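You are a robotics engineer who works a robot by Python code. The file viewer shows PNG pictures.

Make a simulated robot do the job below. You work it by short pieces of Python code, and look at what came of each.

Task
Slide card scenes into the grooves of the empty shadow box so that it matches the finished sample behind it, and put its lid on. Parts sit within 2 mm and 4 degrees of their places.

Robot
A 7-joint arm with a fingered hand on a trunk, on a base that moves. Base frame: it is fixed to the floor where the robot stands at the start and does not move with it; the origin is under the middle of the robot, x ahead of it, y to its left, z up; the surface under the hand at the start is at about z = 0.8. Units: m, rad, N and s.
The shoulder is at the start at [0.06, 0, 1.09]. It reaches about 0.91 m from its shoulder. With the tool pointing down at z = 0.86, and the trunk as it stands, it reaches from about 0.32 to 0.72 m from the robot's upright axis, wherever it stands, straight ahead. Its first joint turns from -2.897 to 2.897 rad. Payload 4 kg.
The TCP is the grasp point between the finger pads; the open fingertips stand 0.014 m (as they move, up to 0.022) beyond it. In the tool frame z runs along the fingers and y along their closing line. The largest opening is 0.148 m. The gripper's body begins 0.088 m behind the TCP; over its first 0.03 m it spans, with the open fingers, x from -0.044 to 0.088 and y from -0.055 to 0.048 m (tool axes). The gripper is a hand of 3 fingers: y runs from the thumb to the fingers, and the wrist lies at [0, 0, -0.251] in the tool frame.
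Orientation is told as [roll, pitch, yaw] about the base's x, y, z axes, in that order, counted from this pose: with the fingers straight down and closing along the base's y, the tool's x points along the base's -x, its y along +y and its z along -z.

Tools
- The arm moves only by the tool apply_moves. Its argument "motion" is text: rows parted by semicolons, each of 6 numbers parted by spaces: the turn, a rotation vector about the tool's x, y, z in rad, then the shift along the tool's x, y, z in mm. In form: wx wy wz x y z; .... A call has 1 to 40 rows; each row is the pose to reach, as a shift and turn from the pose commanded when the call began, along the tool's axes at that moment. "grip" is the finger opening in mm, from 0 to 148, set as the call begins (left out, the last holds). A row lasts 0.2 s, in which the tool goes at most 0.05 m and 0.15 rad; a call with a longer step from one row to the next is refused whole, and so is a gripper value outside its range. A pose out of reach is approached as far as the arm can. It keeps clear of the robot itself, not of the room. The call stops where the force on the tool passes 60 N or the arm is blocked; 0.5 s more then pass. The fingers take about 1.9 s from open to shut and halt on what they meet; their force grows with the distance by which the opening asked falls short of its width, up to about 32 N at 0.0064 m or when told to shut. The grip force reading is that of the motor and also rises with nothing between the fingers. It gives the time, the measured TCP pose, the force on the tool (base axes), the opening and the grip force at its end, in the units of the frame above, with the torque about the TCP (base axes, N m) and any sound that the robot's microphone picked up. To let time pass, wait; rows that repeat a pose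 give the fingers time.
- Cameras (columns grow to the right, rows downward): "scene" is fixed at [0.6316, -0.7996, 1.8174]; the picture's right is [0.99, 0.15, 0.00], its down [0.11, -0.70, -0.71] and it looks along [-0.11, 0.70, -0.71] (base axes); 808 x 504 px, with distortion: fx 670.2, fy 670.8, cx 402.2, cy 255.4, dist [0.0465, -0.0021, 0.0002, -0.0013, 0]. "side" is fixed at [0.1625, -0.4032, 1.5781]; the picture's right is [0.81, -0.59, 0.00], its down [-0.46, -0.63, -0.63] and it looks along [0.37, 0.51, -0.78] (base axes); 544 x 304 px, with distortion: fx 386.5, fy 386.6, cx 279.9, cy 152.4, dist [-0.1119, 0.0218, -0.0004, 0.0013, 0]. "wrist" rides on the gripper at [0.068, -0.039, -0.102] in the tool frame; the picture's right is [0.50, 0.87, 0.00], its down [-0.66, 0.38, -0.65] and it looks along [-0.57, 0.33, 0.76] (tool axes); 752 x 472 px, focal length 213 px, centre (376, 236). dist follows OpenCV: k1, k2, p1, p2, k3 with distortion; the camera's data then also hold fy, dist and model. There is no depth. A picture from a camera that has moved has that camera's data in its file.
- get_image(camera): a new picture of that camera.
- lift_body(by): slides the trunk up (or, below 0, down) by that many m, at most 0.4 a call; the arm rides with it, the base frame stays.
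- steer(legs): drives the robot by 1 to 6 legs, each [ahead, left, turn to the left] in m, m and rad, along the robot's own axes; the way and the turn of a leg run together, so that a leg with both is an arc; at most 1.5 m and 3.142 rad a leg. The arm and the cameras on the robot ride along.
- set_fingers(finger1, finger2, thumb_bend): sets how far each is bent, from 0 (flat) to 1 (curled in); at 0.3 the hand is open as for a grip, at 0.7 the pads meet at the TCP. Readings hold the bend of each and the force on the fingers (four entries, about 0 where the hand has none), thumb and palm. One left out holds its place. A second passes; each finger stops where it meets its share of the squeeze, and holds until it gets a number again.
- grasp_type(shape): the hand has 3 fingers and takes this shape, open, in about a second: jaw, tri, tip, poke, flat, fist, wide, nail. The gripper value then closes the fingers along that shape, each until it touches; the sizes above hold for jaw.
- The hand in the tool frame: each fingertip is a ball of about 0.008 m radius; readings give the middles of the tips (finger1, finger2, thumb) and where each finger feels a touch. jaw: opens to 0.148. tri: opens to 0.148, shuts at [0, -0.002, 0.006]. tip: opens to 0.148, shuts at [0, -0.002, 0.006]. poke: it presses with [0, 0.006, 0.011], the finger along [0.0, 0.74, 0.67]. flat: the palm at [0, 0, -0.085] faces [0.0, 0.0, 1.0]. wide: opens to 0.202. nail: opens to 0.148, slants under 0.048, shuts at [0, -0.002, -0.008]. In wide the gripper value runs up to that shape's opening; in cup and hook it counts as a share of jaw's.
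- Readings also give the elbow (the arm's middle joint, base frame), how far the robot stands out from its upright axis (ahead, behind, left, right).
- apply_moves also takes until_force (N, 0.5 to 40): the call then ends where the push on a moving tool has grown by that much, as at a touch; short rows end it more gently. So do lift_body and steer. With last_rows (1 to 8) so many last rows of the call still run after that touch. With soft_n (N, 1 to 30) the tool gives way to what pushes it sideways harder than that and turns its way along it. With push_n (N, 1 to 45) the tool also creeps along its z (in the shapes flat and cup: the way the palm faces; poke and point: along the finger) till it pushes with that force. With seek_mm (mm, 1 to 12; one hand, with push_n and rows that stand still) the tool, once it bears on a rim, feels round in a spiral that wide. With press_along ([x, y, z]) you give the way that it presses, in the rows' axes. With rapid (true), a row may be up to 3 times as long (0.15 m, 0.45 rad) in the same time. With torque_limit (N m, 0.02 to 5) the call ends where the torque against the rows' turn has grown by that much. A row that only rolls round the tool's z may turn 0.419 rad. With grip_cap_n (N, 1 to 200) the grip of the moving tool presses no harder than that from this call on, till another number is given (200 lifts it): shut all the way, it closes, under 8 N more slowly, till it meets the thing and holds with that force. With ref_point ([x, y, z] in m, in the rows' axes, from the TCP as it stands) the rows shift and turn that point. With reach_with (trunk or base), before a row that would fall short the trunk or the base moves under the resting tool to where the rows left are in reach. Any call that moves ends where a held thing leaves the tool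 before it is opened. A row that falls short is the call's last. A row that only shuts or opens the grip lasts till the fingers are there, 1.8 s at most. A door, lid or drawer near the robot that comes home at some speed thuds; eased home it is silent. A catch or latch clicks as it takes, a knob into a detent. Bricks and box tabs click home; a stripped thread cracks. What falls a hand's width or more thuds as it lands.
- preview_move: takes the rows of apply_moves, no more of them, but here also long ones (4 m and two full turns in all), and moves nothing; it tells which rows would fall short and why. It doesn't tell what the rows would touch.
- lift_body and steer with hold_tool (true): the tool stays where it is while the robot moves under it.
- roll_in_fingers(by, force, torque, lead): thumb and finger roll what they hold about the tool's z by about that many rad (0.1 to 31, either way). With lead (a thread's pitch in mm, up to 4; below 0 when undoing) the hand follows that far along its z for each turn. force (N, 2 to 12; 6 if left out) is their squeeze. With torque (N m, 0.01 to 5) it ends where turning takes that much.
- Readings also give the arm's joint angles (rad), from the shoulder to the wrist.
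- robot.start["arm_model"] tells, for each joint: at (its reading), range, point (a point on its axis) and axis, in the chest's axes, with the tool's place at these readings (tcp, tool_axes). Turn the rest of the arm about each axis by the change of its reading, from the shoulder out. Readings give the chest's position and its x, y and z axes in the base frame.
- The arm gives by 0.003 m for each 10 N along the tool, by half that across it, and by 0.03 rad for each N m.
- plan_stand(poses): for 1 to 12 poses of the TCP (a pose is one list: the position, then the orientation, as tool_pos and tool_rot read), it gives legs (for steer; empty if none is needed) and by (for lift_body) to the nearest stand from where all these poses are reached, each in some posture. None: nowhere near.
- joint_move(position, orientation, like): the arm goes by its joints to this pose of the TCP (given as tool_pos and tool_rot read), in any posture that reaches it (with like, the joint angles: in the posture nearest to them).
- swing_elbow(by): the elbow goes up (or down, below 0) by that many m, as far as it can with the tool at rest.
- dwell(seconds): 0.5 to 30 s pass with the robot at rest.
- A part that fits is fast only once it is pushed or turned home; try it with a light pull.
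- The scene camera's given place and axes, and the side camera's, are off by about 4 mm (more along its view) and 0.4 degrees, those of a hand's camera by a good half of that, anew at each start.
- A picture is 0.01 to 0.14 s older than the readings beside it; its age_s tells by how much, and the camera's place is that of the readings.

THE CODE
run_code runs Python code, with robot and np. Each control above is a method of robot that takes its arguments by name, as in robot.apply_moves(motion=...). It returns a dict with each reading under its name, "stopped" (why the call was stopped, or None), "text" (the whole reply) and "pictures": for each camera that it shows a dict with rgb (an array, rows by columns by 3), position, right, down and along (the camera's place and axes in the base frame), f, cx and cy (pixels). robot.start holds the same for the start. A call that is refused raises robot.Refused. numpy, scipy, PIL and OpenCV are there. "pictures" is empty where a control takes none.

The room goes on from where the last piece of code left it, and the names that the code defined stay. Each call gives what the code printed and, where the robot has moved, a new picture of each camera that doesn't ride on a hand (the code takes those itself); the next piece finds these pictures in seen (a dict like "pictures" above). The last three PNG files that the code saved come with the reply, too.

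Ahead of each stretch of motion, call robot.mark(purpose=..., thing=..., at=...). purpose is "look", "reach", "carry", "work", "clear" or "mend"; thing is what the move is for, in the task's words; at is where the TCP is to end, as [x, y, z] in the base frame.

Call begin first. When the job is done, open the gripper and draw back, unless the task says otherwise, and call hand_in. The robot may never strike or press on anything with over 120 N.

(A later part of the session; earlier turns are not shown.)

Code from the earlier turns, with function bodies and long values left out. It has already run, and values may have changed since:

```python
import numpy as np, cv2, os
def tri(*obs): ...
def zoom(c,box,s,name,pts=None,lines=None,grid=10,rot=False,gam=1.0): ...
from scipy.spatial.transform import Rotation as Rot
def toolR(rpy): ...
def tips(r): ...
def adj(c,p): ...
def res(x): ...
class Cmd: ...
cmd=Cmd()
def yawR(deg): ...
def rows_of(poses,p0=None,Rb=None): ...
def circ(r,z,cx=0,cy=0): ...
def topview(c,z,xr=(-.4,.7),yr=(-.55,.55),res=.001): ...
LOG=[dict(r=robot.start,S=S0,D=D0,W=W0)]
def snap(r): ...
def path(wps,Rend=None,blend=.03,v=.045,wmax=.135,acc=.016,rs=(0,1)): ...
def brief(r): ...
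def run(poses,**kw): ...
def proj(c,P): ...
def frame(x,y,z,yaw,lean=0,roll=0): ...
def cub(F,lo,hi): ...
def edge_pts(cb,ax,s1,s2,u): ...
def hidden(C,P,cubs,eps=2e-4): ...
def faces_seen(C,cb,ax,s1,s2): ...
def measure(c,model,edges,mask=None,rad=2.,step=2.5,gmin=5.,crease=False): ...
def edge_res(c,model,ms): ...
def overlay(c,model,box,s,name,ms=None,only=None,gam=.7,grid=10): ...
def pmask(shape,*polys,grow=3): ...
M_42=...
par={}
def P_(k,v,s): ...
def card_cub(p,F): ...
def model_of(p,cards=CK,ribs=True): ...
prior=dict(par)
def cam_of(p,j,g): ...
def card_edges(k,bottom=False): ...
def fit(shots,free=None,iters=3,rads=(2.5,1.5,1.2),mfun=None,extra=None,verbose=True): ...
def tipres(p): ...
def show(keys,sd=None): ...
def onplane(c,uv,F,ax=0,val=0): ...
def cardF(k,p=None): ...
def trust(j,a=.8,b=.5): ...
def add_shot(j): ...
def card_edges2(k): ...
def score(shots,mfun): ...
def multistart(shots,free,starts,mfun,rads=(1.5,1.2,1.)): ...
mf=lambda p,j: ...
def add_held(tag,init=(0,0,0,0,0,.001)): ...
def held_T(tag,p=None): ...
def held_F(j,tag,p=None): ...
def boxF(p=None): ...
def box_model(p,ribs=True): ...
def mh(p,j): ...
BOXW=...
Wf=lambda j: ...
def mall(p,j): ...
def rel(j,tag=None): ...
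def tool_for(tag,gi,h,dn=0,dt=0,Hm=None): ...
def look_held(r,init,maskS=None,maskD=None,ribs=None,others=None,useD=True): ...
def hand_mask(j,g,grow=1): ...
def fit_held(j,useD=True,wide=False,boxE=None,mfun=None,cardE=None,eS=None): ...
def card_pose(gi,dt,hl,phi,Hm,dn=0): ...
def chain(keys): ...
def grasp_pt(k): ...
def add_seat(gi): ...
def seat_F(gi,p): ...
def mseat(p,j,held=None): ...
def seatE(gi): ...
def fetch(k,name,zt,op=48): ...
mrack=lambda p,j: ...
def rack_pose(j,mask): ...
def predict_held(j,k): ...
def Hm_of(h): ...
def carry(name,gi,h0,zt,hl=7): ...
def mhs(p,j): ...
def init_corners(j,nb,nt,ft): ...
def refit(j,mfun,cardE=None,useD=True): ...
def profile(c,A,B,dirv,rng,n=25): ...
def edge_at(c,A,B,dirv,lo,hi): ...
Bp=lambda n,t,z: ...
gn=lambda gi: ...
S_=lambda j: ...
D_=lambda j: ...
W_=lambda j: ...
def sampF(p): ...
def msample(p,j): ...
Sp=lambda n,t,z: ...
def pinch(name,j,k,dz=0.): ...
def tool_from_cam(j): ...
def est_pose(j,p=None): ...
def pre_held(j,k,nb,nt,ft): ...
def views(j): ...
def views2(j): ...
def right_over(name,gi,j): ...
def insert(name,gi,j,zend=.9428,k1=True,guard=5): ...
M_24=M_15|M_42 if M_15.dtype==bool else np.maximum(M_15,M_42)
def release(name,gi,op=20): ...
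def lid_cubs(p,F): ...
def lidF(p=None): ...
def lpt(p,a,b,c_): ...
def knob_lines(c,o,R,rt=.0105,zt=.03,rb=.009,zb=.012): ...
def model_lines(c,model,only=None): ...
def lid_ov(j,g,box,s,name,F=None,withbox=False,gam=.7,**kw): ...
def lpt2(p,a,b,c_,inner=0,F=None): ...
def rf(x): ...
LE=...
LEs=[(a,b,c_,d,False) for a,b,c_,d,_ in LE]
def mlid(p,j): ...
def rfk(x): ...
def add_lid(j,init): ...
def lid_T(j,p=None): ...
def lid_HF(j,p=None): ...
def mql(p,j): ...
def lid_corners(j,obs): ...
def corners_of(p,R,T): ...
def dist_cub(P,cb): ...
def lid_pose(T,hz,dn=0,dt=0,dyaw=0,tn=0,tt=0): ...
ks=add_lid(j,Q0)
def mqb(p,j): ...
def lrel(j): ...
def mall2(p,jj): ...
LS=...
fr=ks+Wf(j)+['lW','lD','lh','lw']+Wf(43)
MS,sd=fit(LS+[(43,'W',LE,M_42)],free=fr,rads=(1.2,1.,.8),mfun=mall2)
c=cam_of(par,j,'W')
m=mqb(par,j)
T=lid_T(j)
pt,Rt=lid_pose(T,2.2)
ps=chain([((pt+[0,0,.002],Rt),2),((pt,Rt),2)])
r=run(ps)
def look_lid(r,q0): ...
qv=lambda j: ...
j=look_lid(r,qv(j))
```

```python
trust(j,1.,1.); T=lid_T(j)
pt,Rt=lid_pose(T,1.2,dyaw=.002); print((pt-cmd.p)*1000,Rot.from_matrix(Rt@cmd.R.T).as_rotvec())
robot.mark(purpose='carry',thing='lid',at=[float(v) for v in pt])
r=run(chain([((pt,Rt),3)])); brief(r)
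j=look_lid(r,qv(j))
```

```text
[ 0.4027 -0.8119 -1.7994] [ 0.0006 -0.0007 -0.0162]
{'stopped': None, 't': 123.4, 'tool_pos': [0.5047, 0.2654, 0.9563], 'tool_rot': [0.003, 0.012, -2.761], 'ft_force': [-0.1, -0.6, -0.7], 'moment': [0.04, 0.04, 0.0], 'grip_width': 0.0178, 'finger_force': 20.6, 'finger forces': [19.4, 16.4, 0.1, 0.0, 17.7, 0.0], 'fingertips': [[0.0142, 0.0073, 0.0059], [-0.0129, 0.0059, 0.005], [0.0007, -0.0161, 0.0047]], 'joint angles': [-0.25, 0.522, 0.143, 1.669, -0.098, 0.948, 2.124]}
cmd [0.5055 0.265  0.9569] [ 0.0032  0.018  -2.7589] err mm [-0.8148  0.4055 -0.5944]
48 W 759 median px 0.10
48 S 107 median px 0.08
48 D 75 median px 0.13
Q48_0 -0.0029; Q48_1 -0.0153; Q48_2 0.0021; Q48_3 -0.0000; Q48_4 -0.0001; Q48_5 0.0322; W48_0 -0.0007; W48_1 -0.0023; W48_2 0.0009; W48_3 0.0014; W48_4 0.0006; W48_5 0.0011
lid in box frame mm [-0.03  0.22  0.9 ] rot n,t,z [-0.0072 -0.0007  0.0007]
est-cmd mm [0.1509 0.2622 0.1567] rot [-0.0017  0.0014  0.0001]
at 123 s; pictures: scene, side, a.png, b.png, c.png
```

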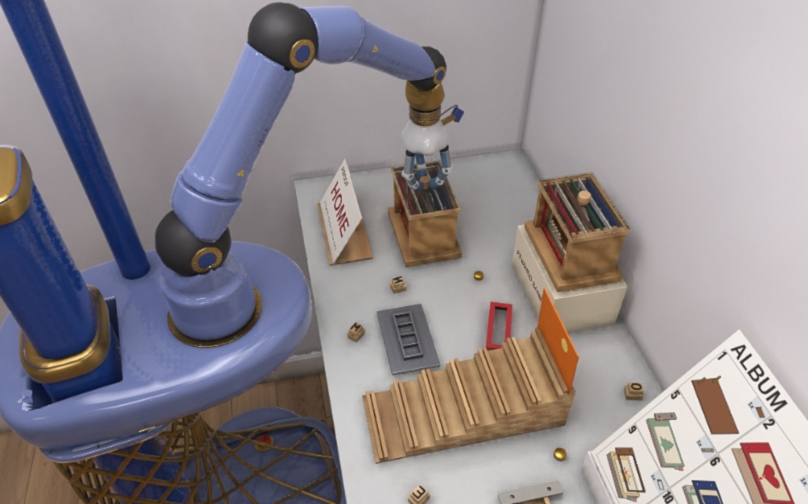

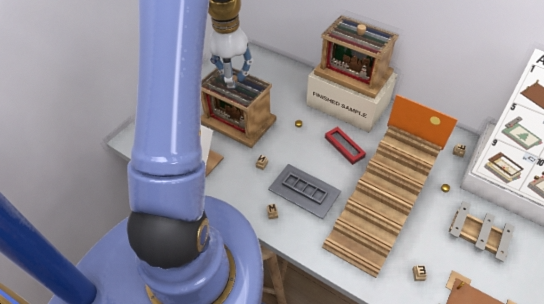

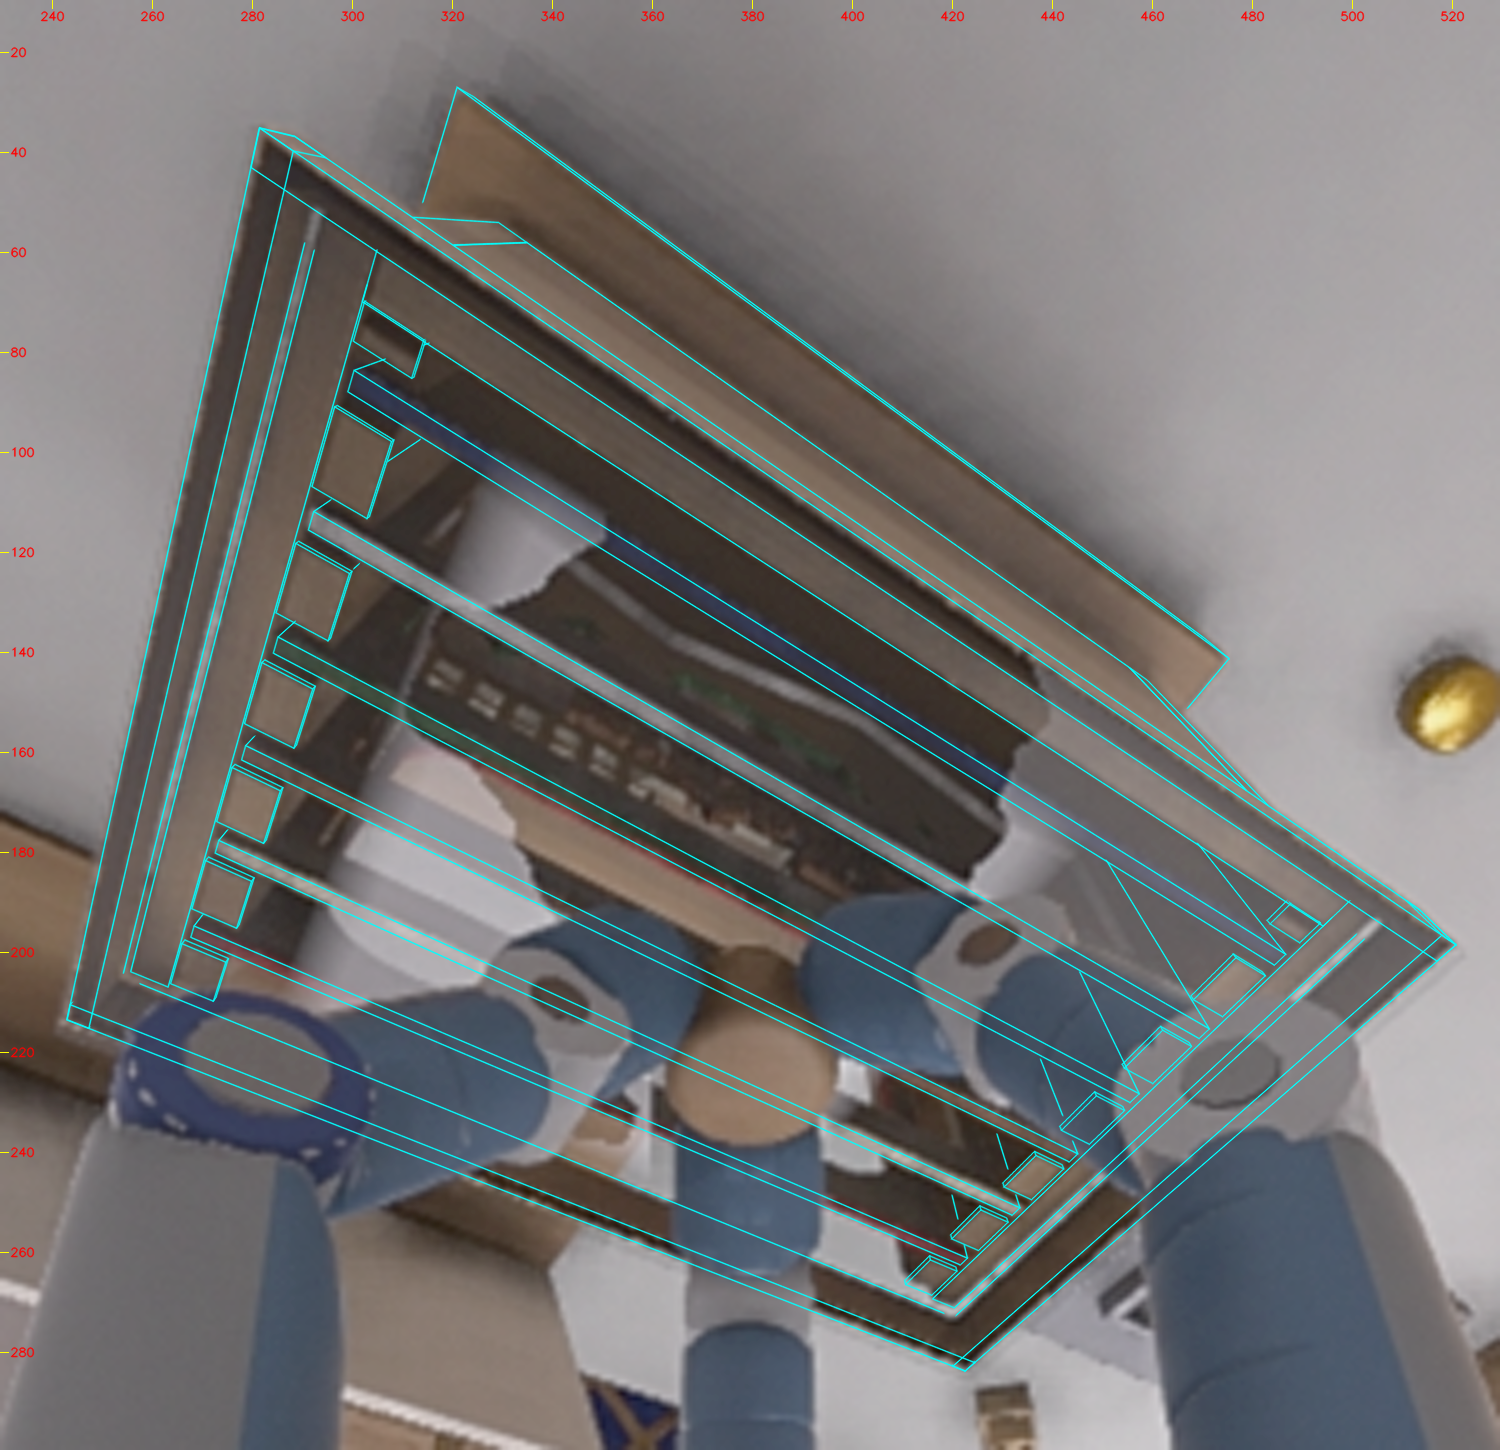

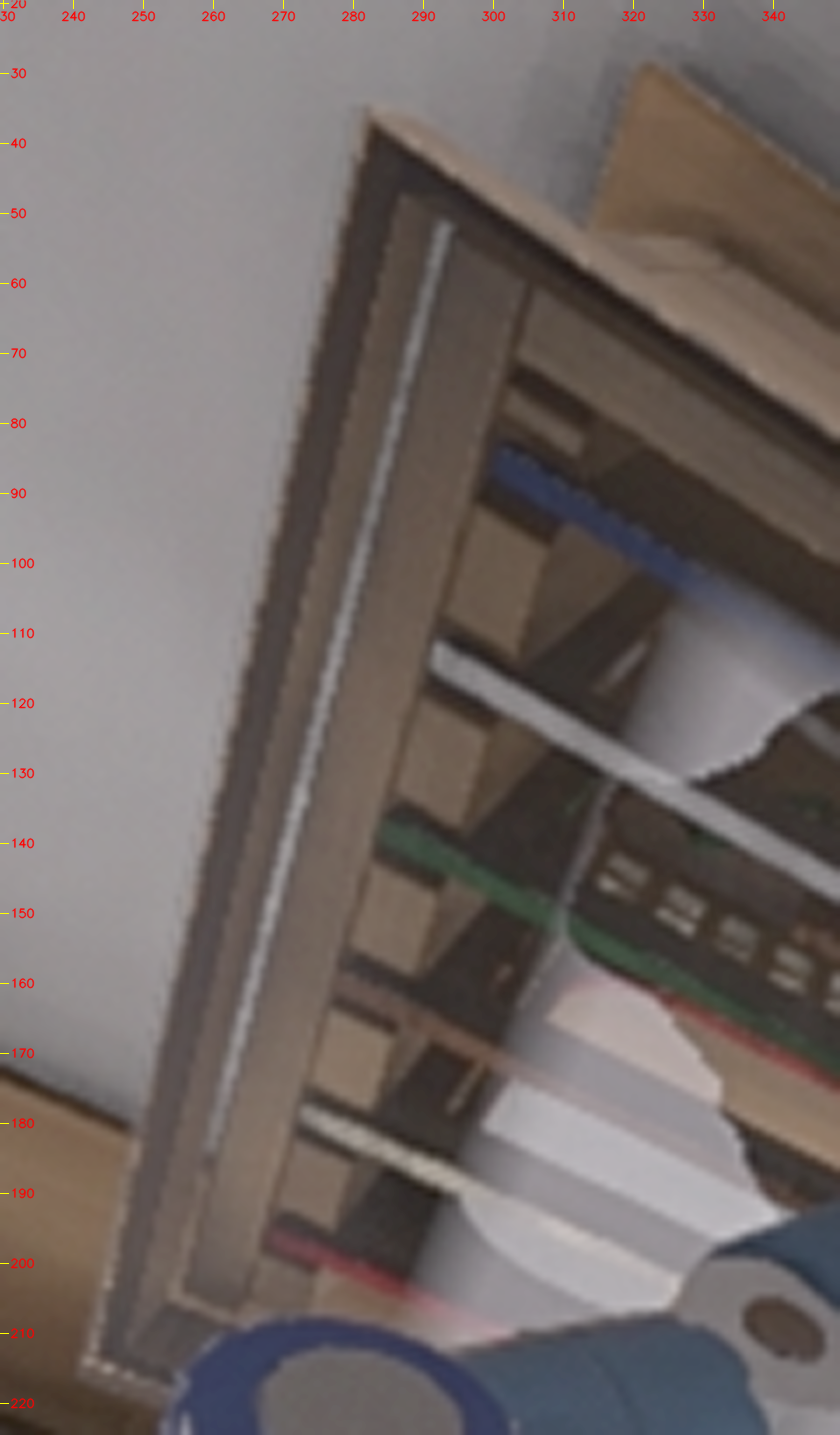

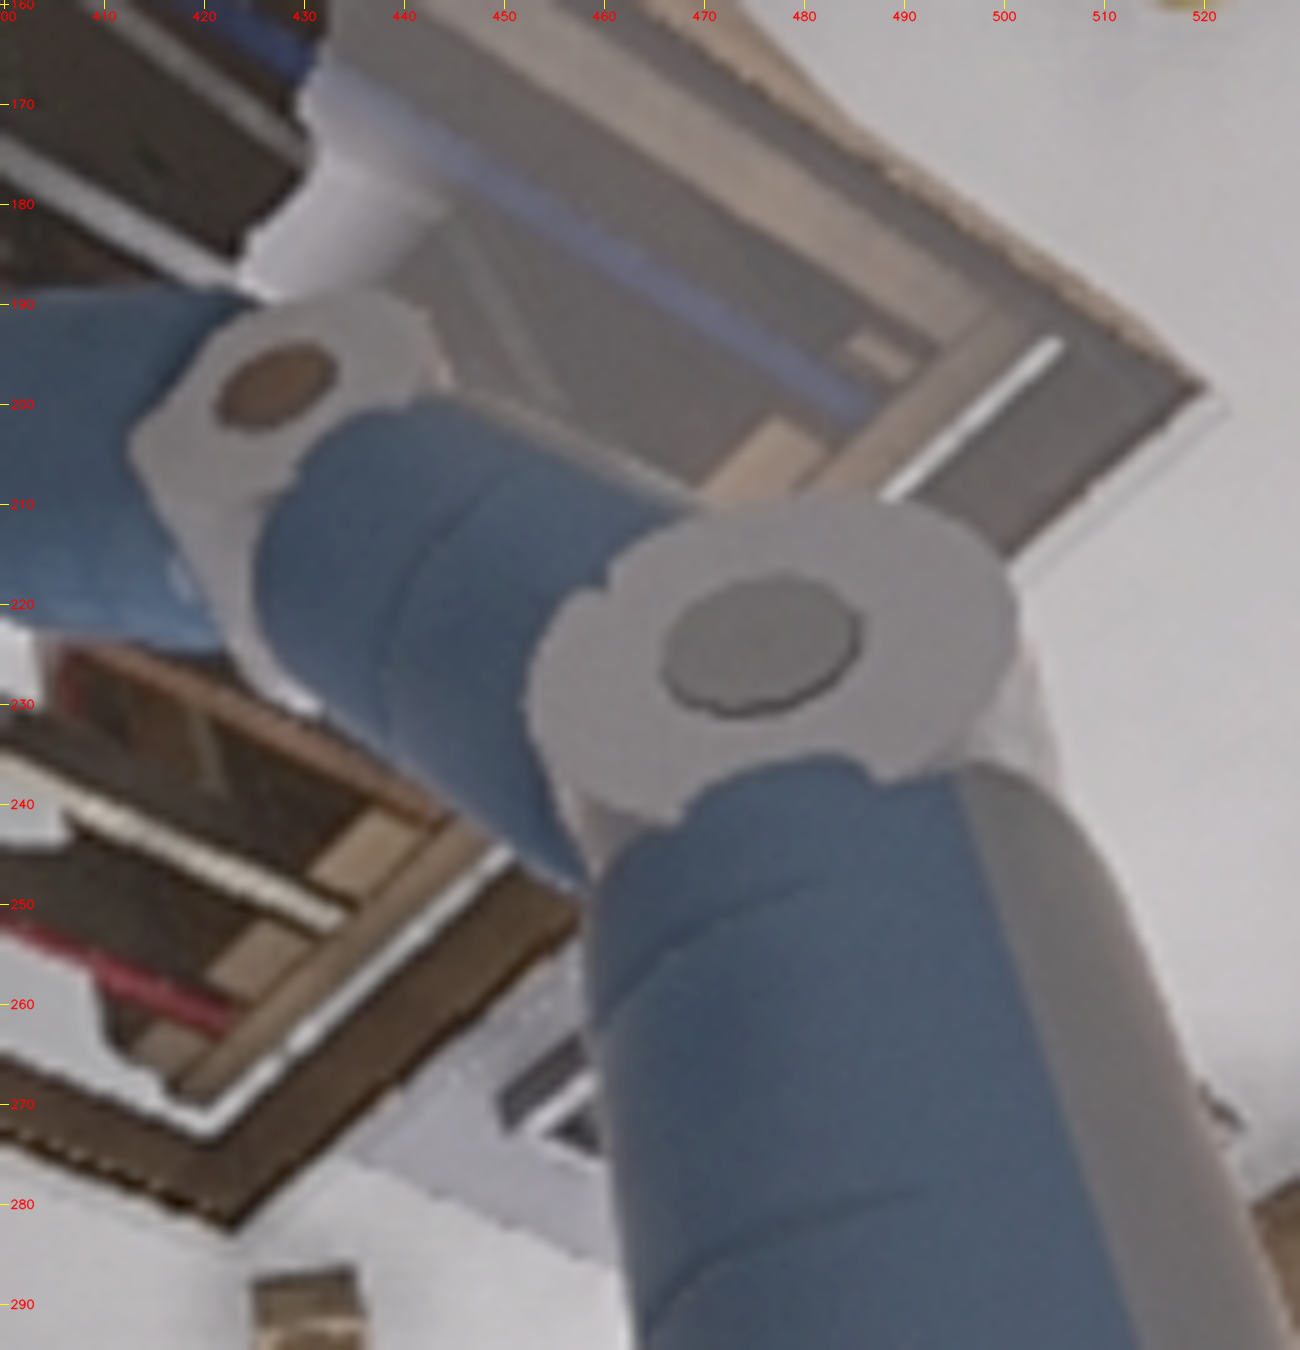

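```python
p0=cmd.p.copy()
ps=[(p0-[0,0,d_/1000],cmd.R) for d_ in (1.5,3.5,6,8.5,10.2,11.4,12.4,13.2,14)]
robot.mark(purpose='carry',thing='lid',at=[float(v) for v in p0-[0,0,.011]])
r=run(ps,until_force=5); brief(r); print(r['text'])
j=look_lid(r,qv(j))
```

```text
{'stopped': "stopped in row 8: the force on the tool changed by as much as was asked; the commanded pose now lies on the row's line, as far along as the tool got", 't': 125.5, 'tool_pos': [0.5056, 0.2653, 0.9465], 'tool_rot': [0.002, 0.015, -2.762], 'ft_force': [0.1, -0.8, 2.1], 'moment': [-0.03, -0.01, 0.01], 'grip_width': 0.0181, 'finger_force': 20.3, 'finger forces': [19.9, 16.7, 0.1, 0.0, 18.5, 0.0], 'fingertips': [[0.0142, 0.0073, 0.0059], [-0.0129, 0.0059, 0.005], [0.0007, -0.0161, 0.0047]], 'joint angles': [-0.253, 0.536, 0.14, 1.681, -0.099, 0.92, 2.126]}
cmd [0.5056 0.2653 0.9465] [ 0.002  0.015 -2.762] err mm [0. 0. 0.]
t: 125.5
tool_pos: [0.5056, 0.2653, 0.9465]
tool_rot: [0.002, 0.015, -2.762]
ft_force: [0.1, -0.8, 2.1]
moment: [-0.03, -0.01, 0.01]
grip_width: 0.0181
finger_force: 20.3
shape: jaw
bend: [0.66, 0.67, 0.65]
finger forces: [19.9, 16.7, 0.1, 0.0, 18.5, 0.0]
fingertips: [[0.0142, 0.0073, 0.0059], [-0.0129, 0.0059, 0.005], [0.0007, -0.0161, 0.0047]]
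touch: [[0.0099, 0.0047, 0.0056], [-0.0071, 0.0046, 0.0052], [0.001, -0.0112, 0.005]]
joint angles: [-0.253, 0.536, 0.14, 1.681, -0.099, 0.92, 2.126]
elbow: [0.33, 0.0439, 1.3596]
joints allow a turn about the tool's z of: [1.745, -5.76]
trunk travel left (down, up): [-0.525, 0.065]
robot x, y, heading: [0.1375, -0.1342, 0.494]
stands out: [0.613, 0.34, 0.327, 0.326]
chest position: [0.1347, -0.1303, 1.09]
chest axes: [[0.8756, 0.4831, 0.0], [-0.4831, 0.8756, -0.0001], [0.0, 0.0, 1.0]]
stopped in row 8: the force on the tool changed by as much as was asked; the commanded pose now lies on the row's line, as far along as the tool got
49 W 685 median px 0.06
49 S 93 median px 0.06
49 D 67 median px 0.10
Q49_0 0.0002; Q49_1 -0.0107; Q49_2 0.0048; Q49_3 0.0002; Q49_4 0.0000; Q49_5 0.0316; W49_0 0.0014; W49_1 -0.0048; W49_2 0.0002; W49_3 0.0017; W49_4 -0.0002; W49_5 0.0010
lid in box frame mm [-0.2   0.1  -8.93] rot n,t,z [-0.0035 -0.0076 -0.0026]
est-cmd mm [-0.3485 -0.2391  0.12  ] rot [-0.0004 -0.0037  0.0026]
at 125 s; pictures: scene, side, a.png, b.png, c.png
```

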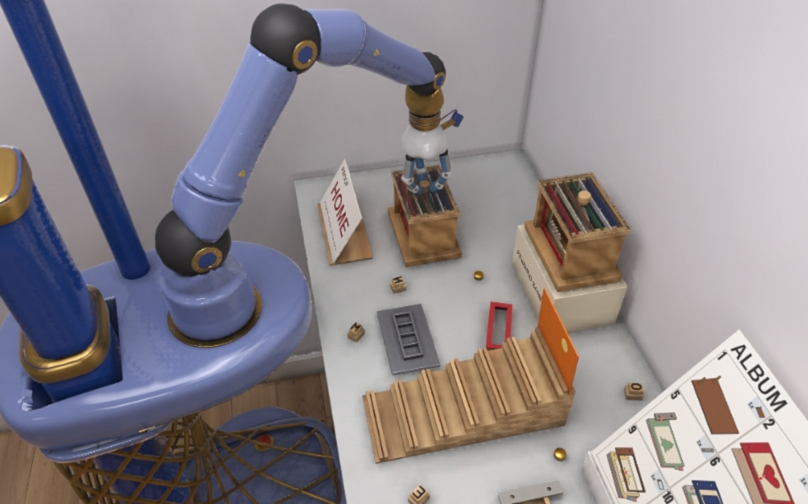

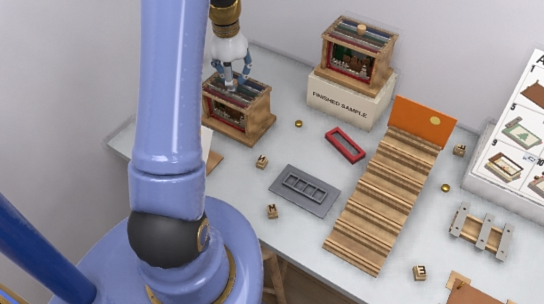

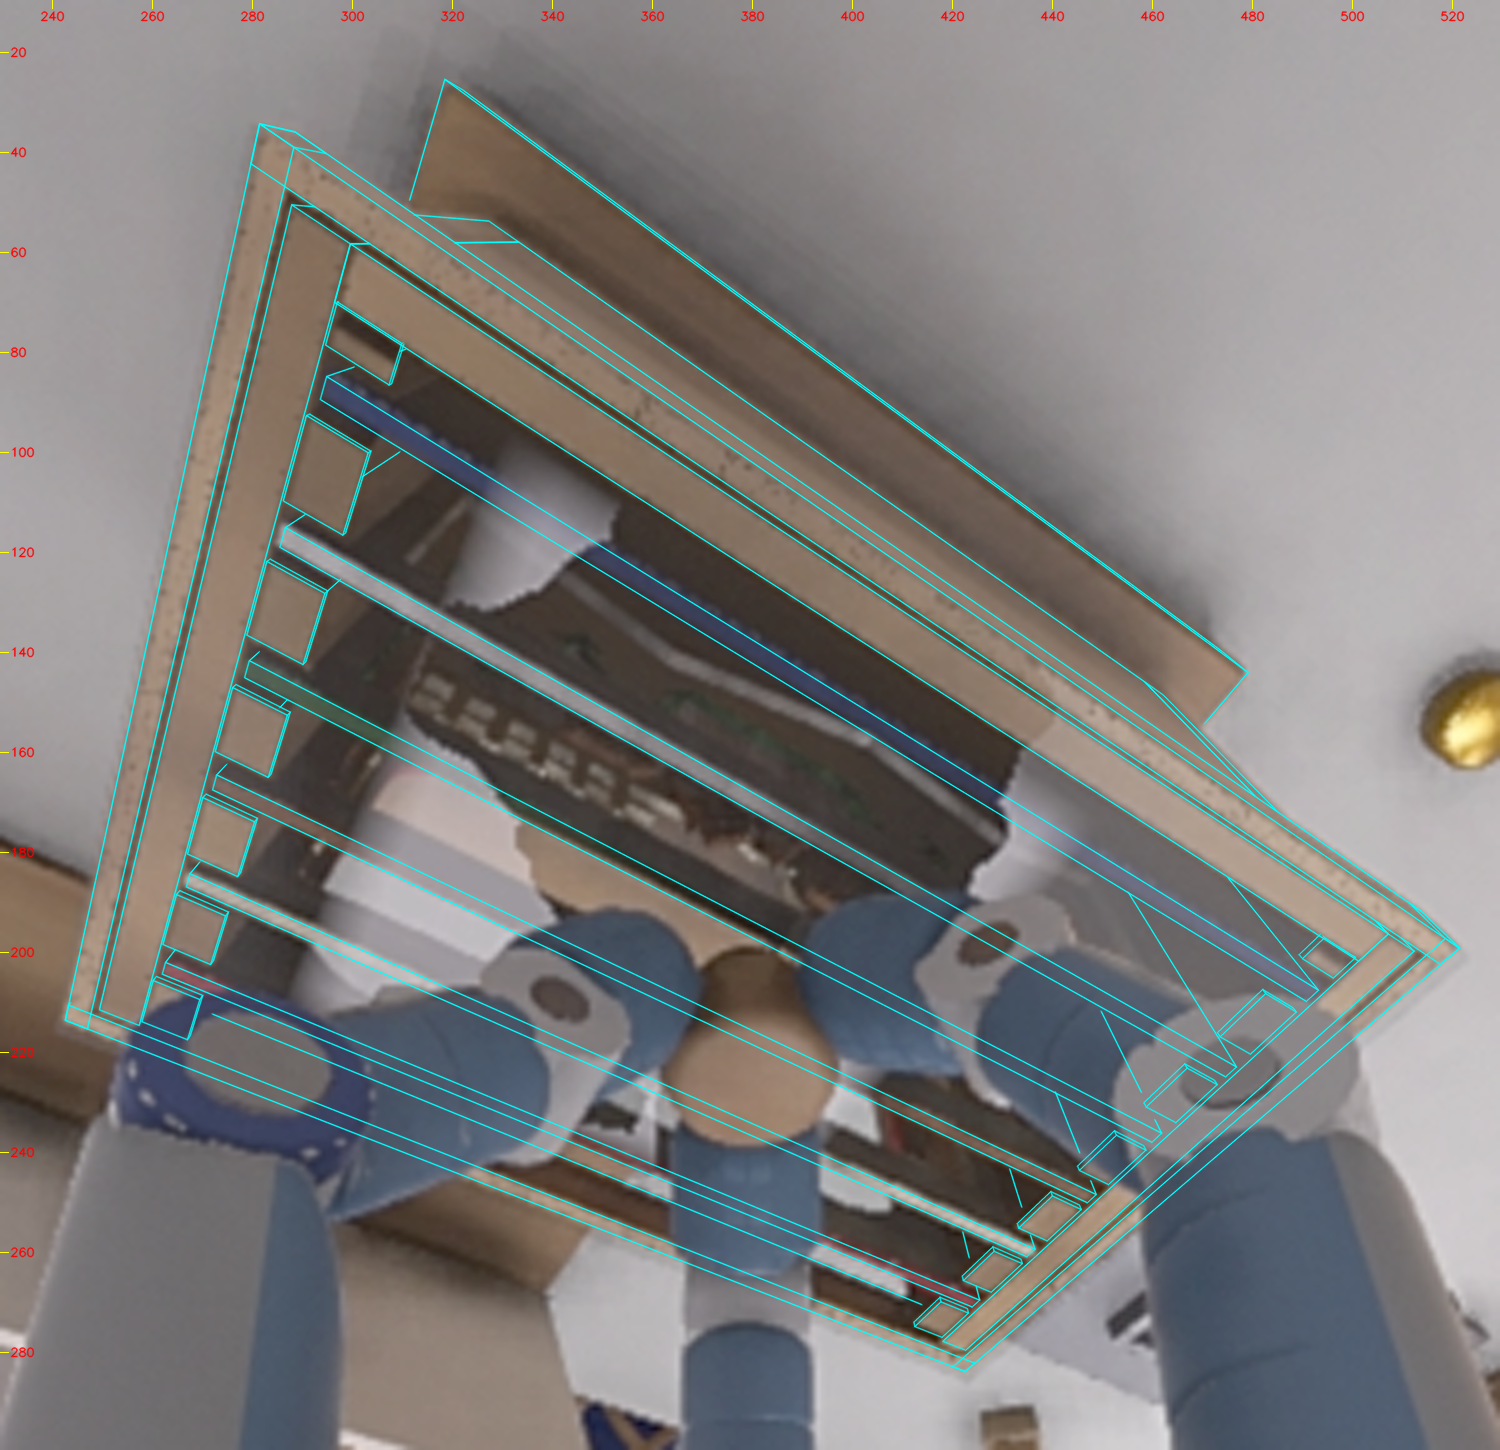

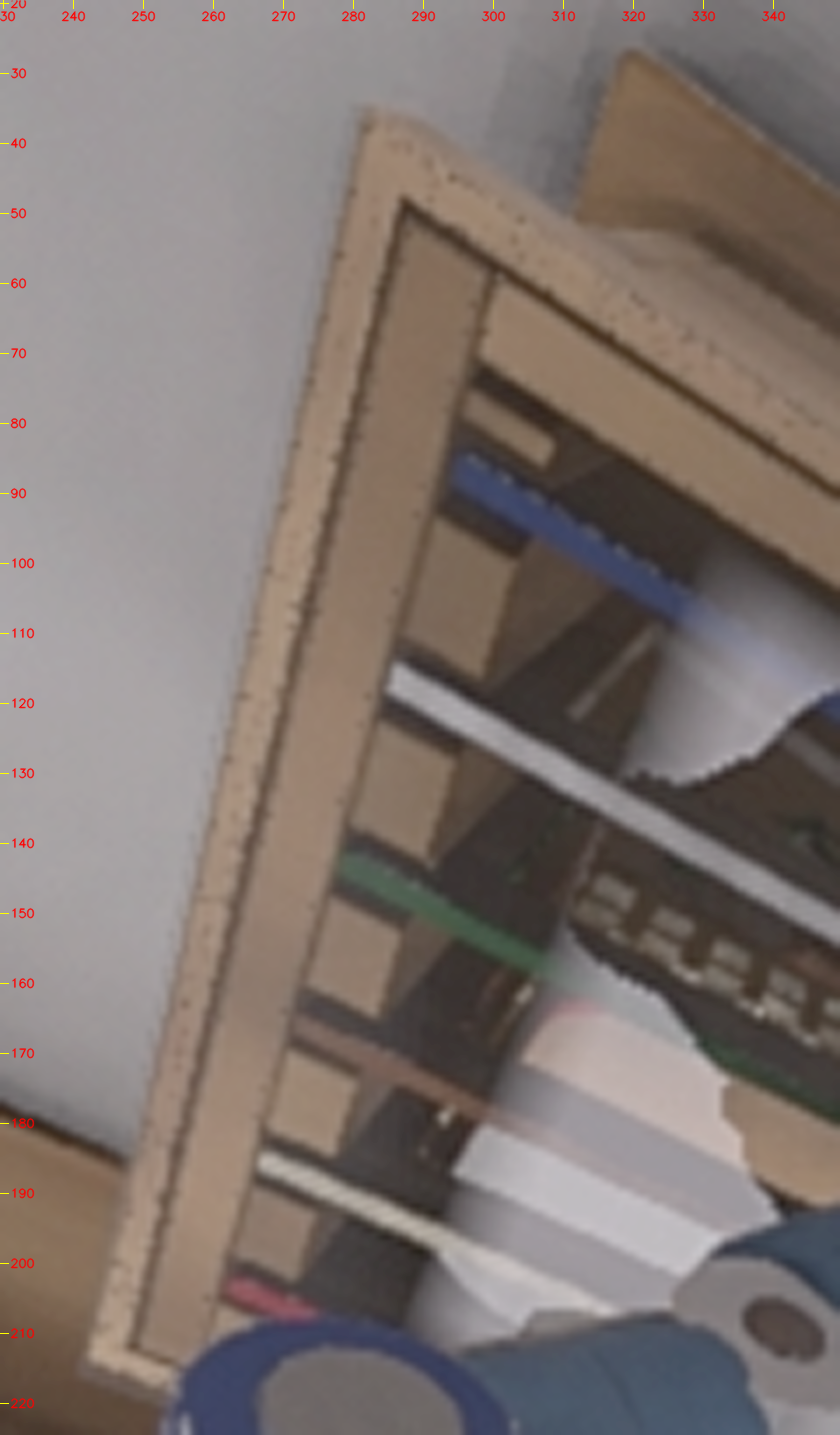

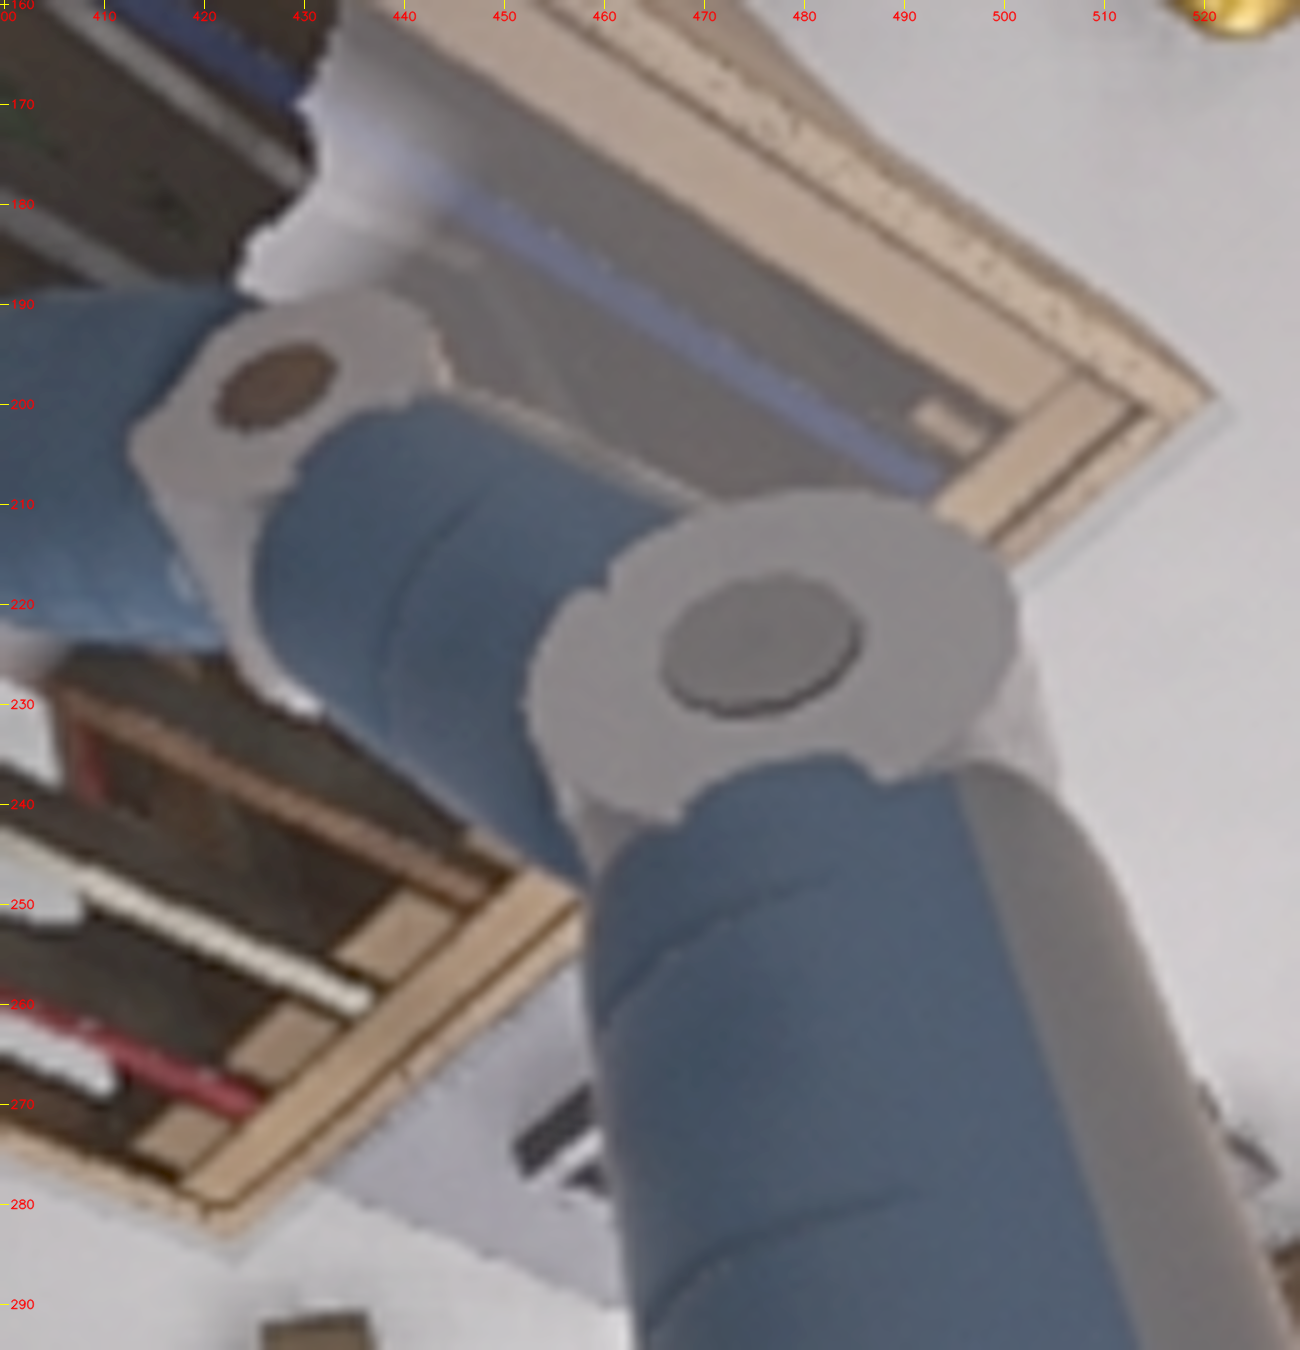

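```python
p0=cmd.p.copy()
robot.mark(purpose='work',thing='lid',at=[float(v) for v in p0])
r=run([(p0-[0,0,d_/1000],cmd.R) for d_ in (1.5,2.8,3.4)]); brief(r); print([l for l in r['text'].split('\n') if 'sound' in l or 'click' in l or 'mean' in l])
j=look_lid(r,qv(j))
```

```text
{'stopped': None, 't': 126.1, 'tool_pos': [0.5058, 0.2654, 0.9462], 'tool_rot': [0.002, 0.015, -2.76], 'ft_force': [-2.2, -1.1, 5.0], 'moment': [0.01, 0.0, 0.04], 'grip_width': 0.0181, 'finger_force': 19.9, 'finger forces': [19.9, 17.7, 0.0, 0.0, 19.4, 0.0], 'fingertips': [[0.0142, 0.0073, 0.0059], [-0.0129, 0.0059, 0.005], [0.0007, -0.0161, 0.0047]], 'joint angles': [-0.253, 0.539, 0.14, 1.679, -0.099, 0.92, 2.126]}
cmd [0.5056 0.2653 0.9431] [ 0.002  0.015 -2.762] err mm [0.2 0.1 3.1]
[]
50 W 681 median px 0.06
50 S 93 median px 0.07
50 D 68 median px 0.10
Q50_0 0.0012; Q50_1 -0.0110; Q50_2 0.0057; Q50_3 0.0000; Q50_4 0.0001; Q50_5 0.0314; W50_0 0.0012; W50_1 -0.0050; W50_2 0.0004; W50_3 0.0016; W50_4 -0.0002; W50_5 0.0010
lid in box frame mm [-0.12  0.09 -8.91] rot n,t,z [-0.0023 -0.0077 -0.0028]
est-cmd mm [-0.1394 -0.1366  3.2688] rot [-0.0001 -0.0041  0.0032]
at 126 s; pictures: scene, side, a.png, b.png, c.png
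```

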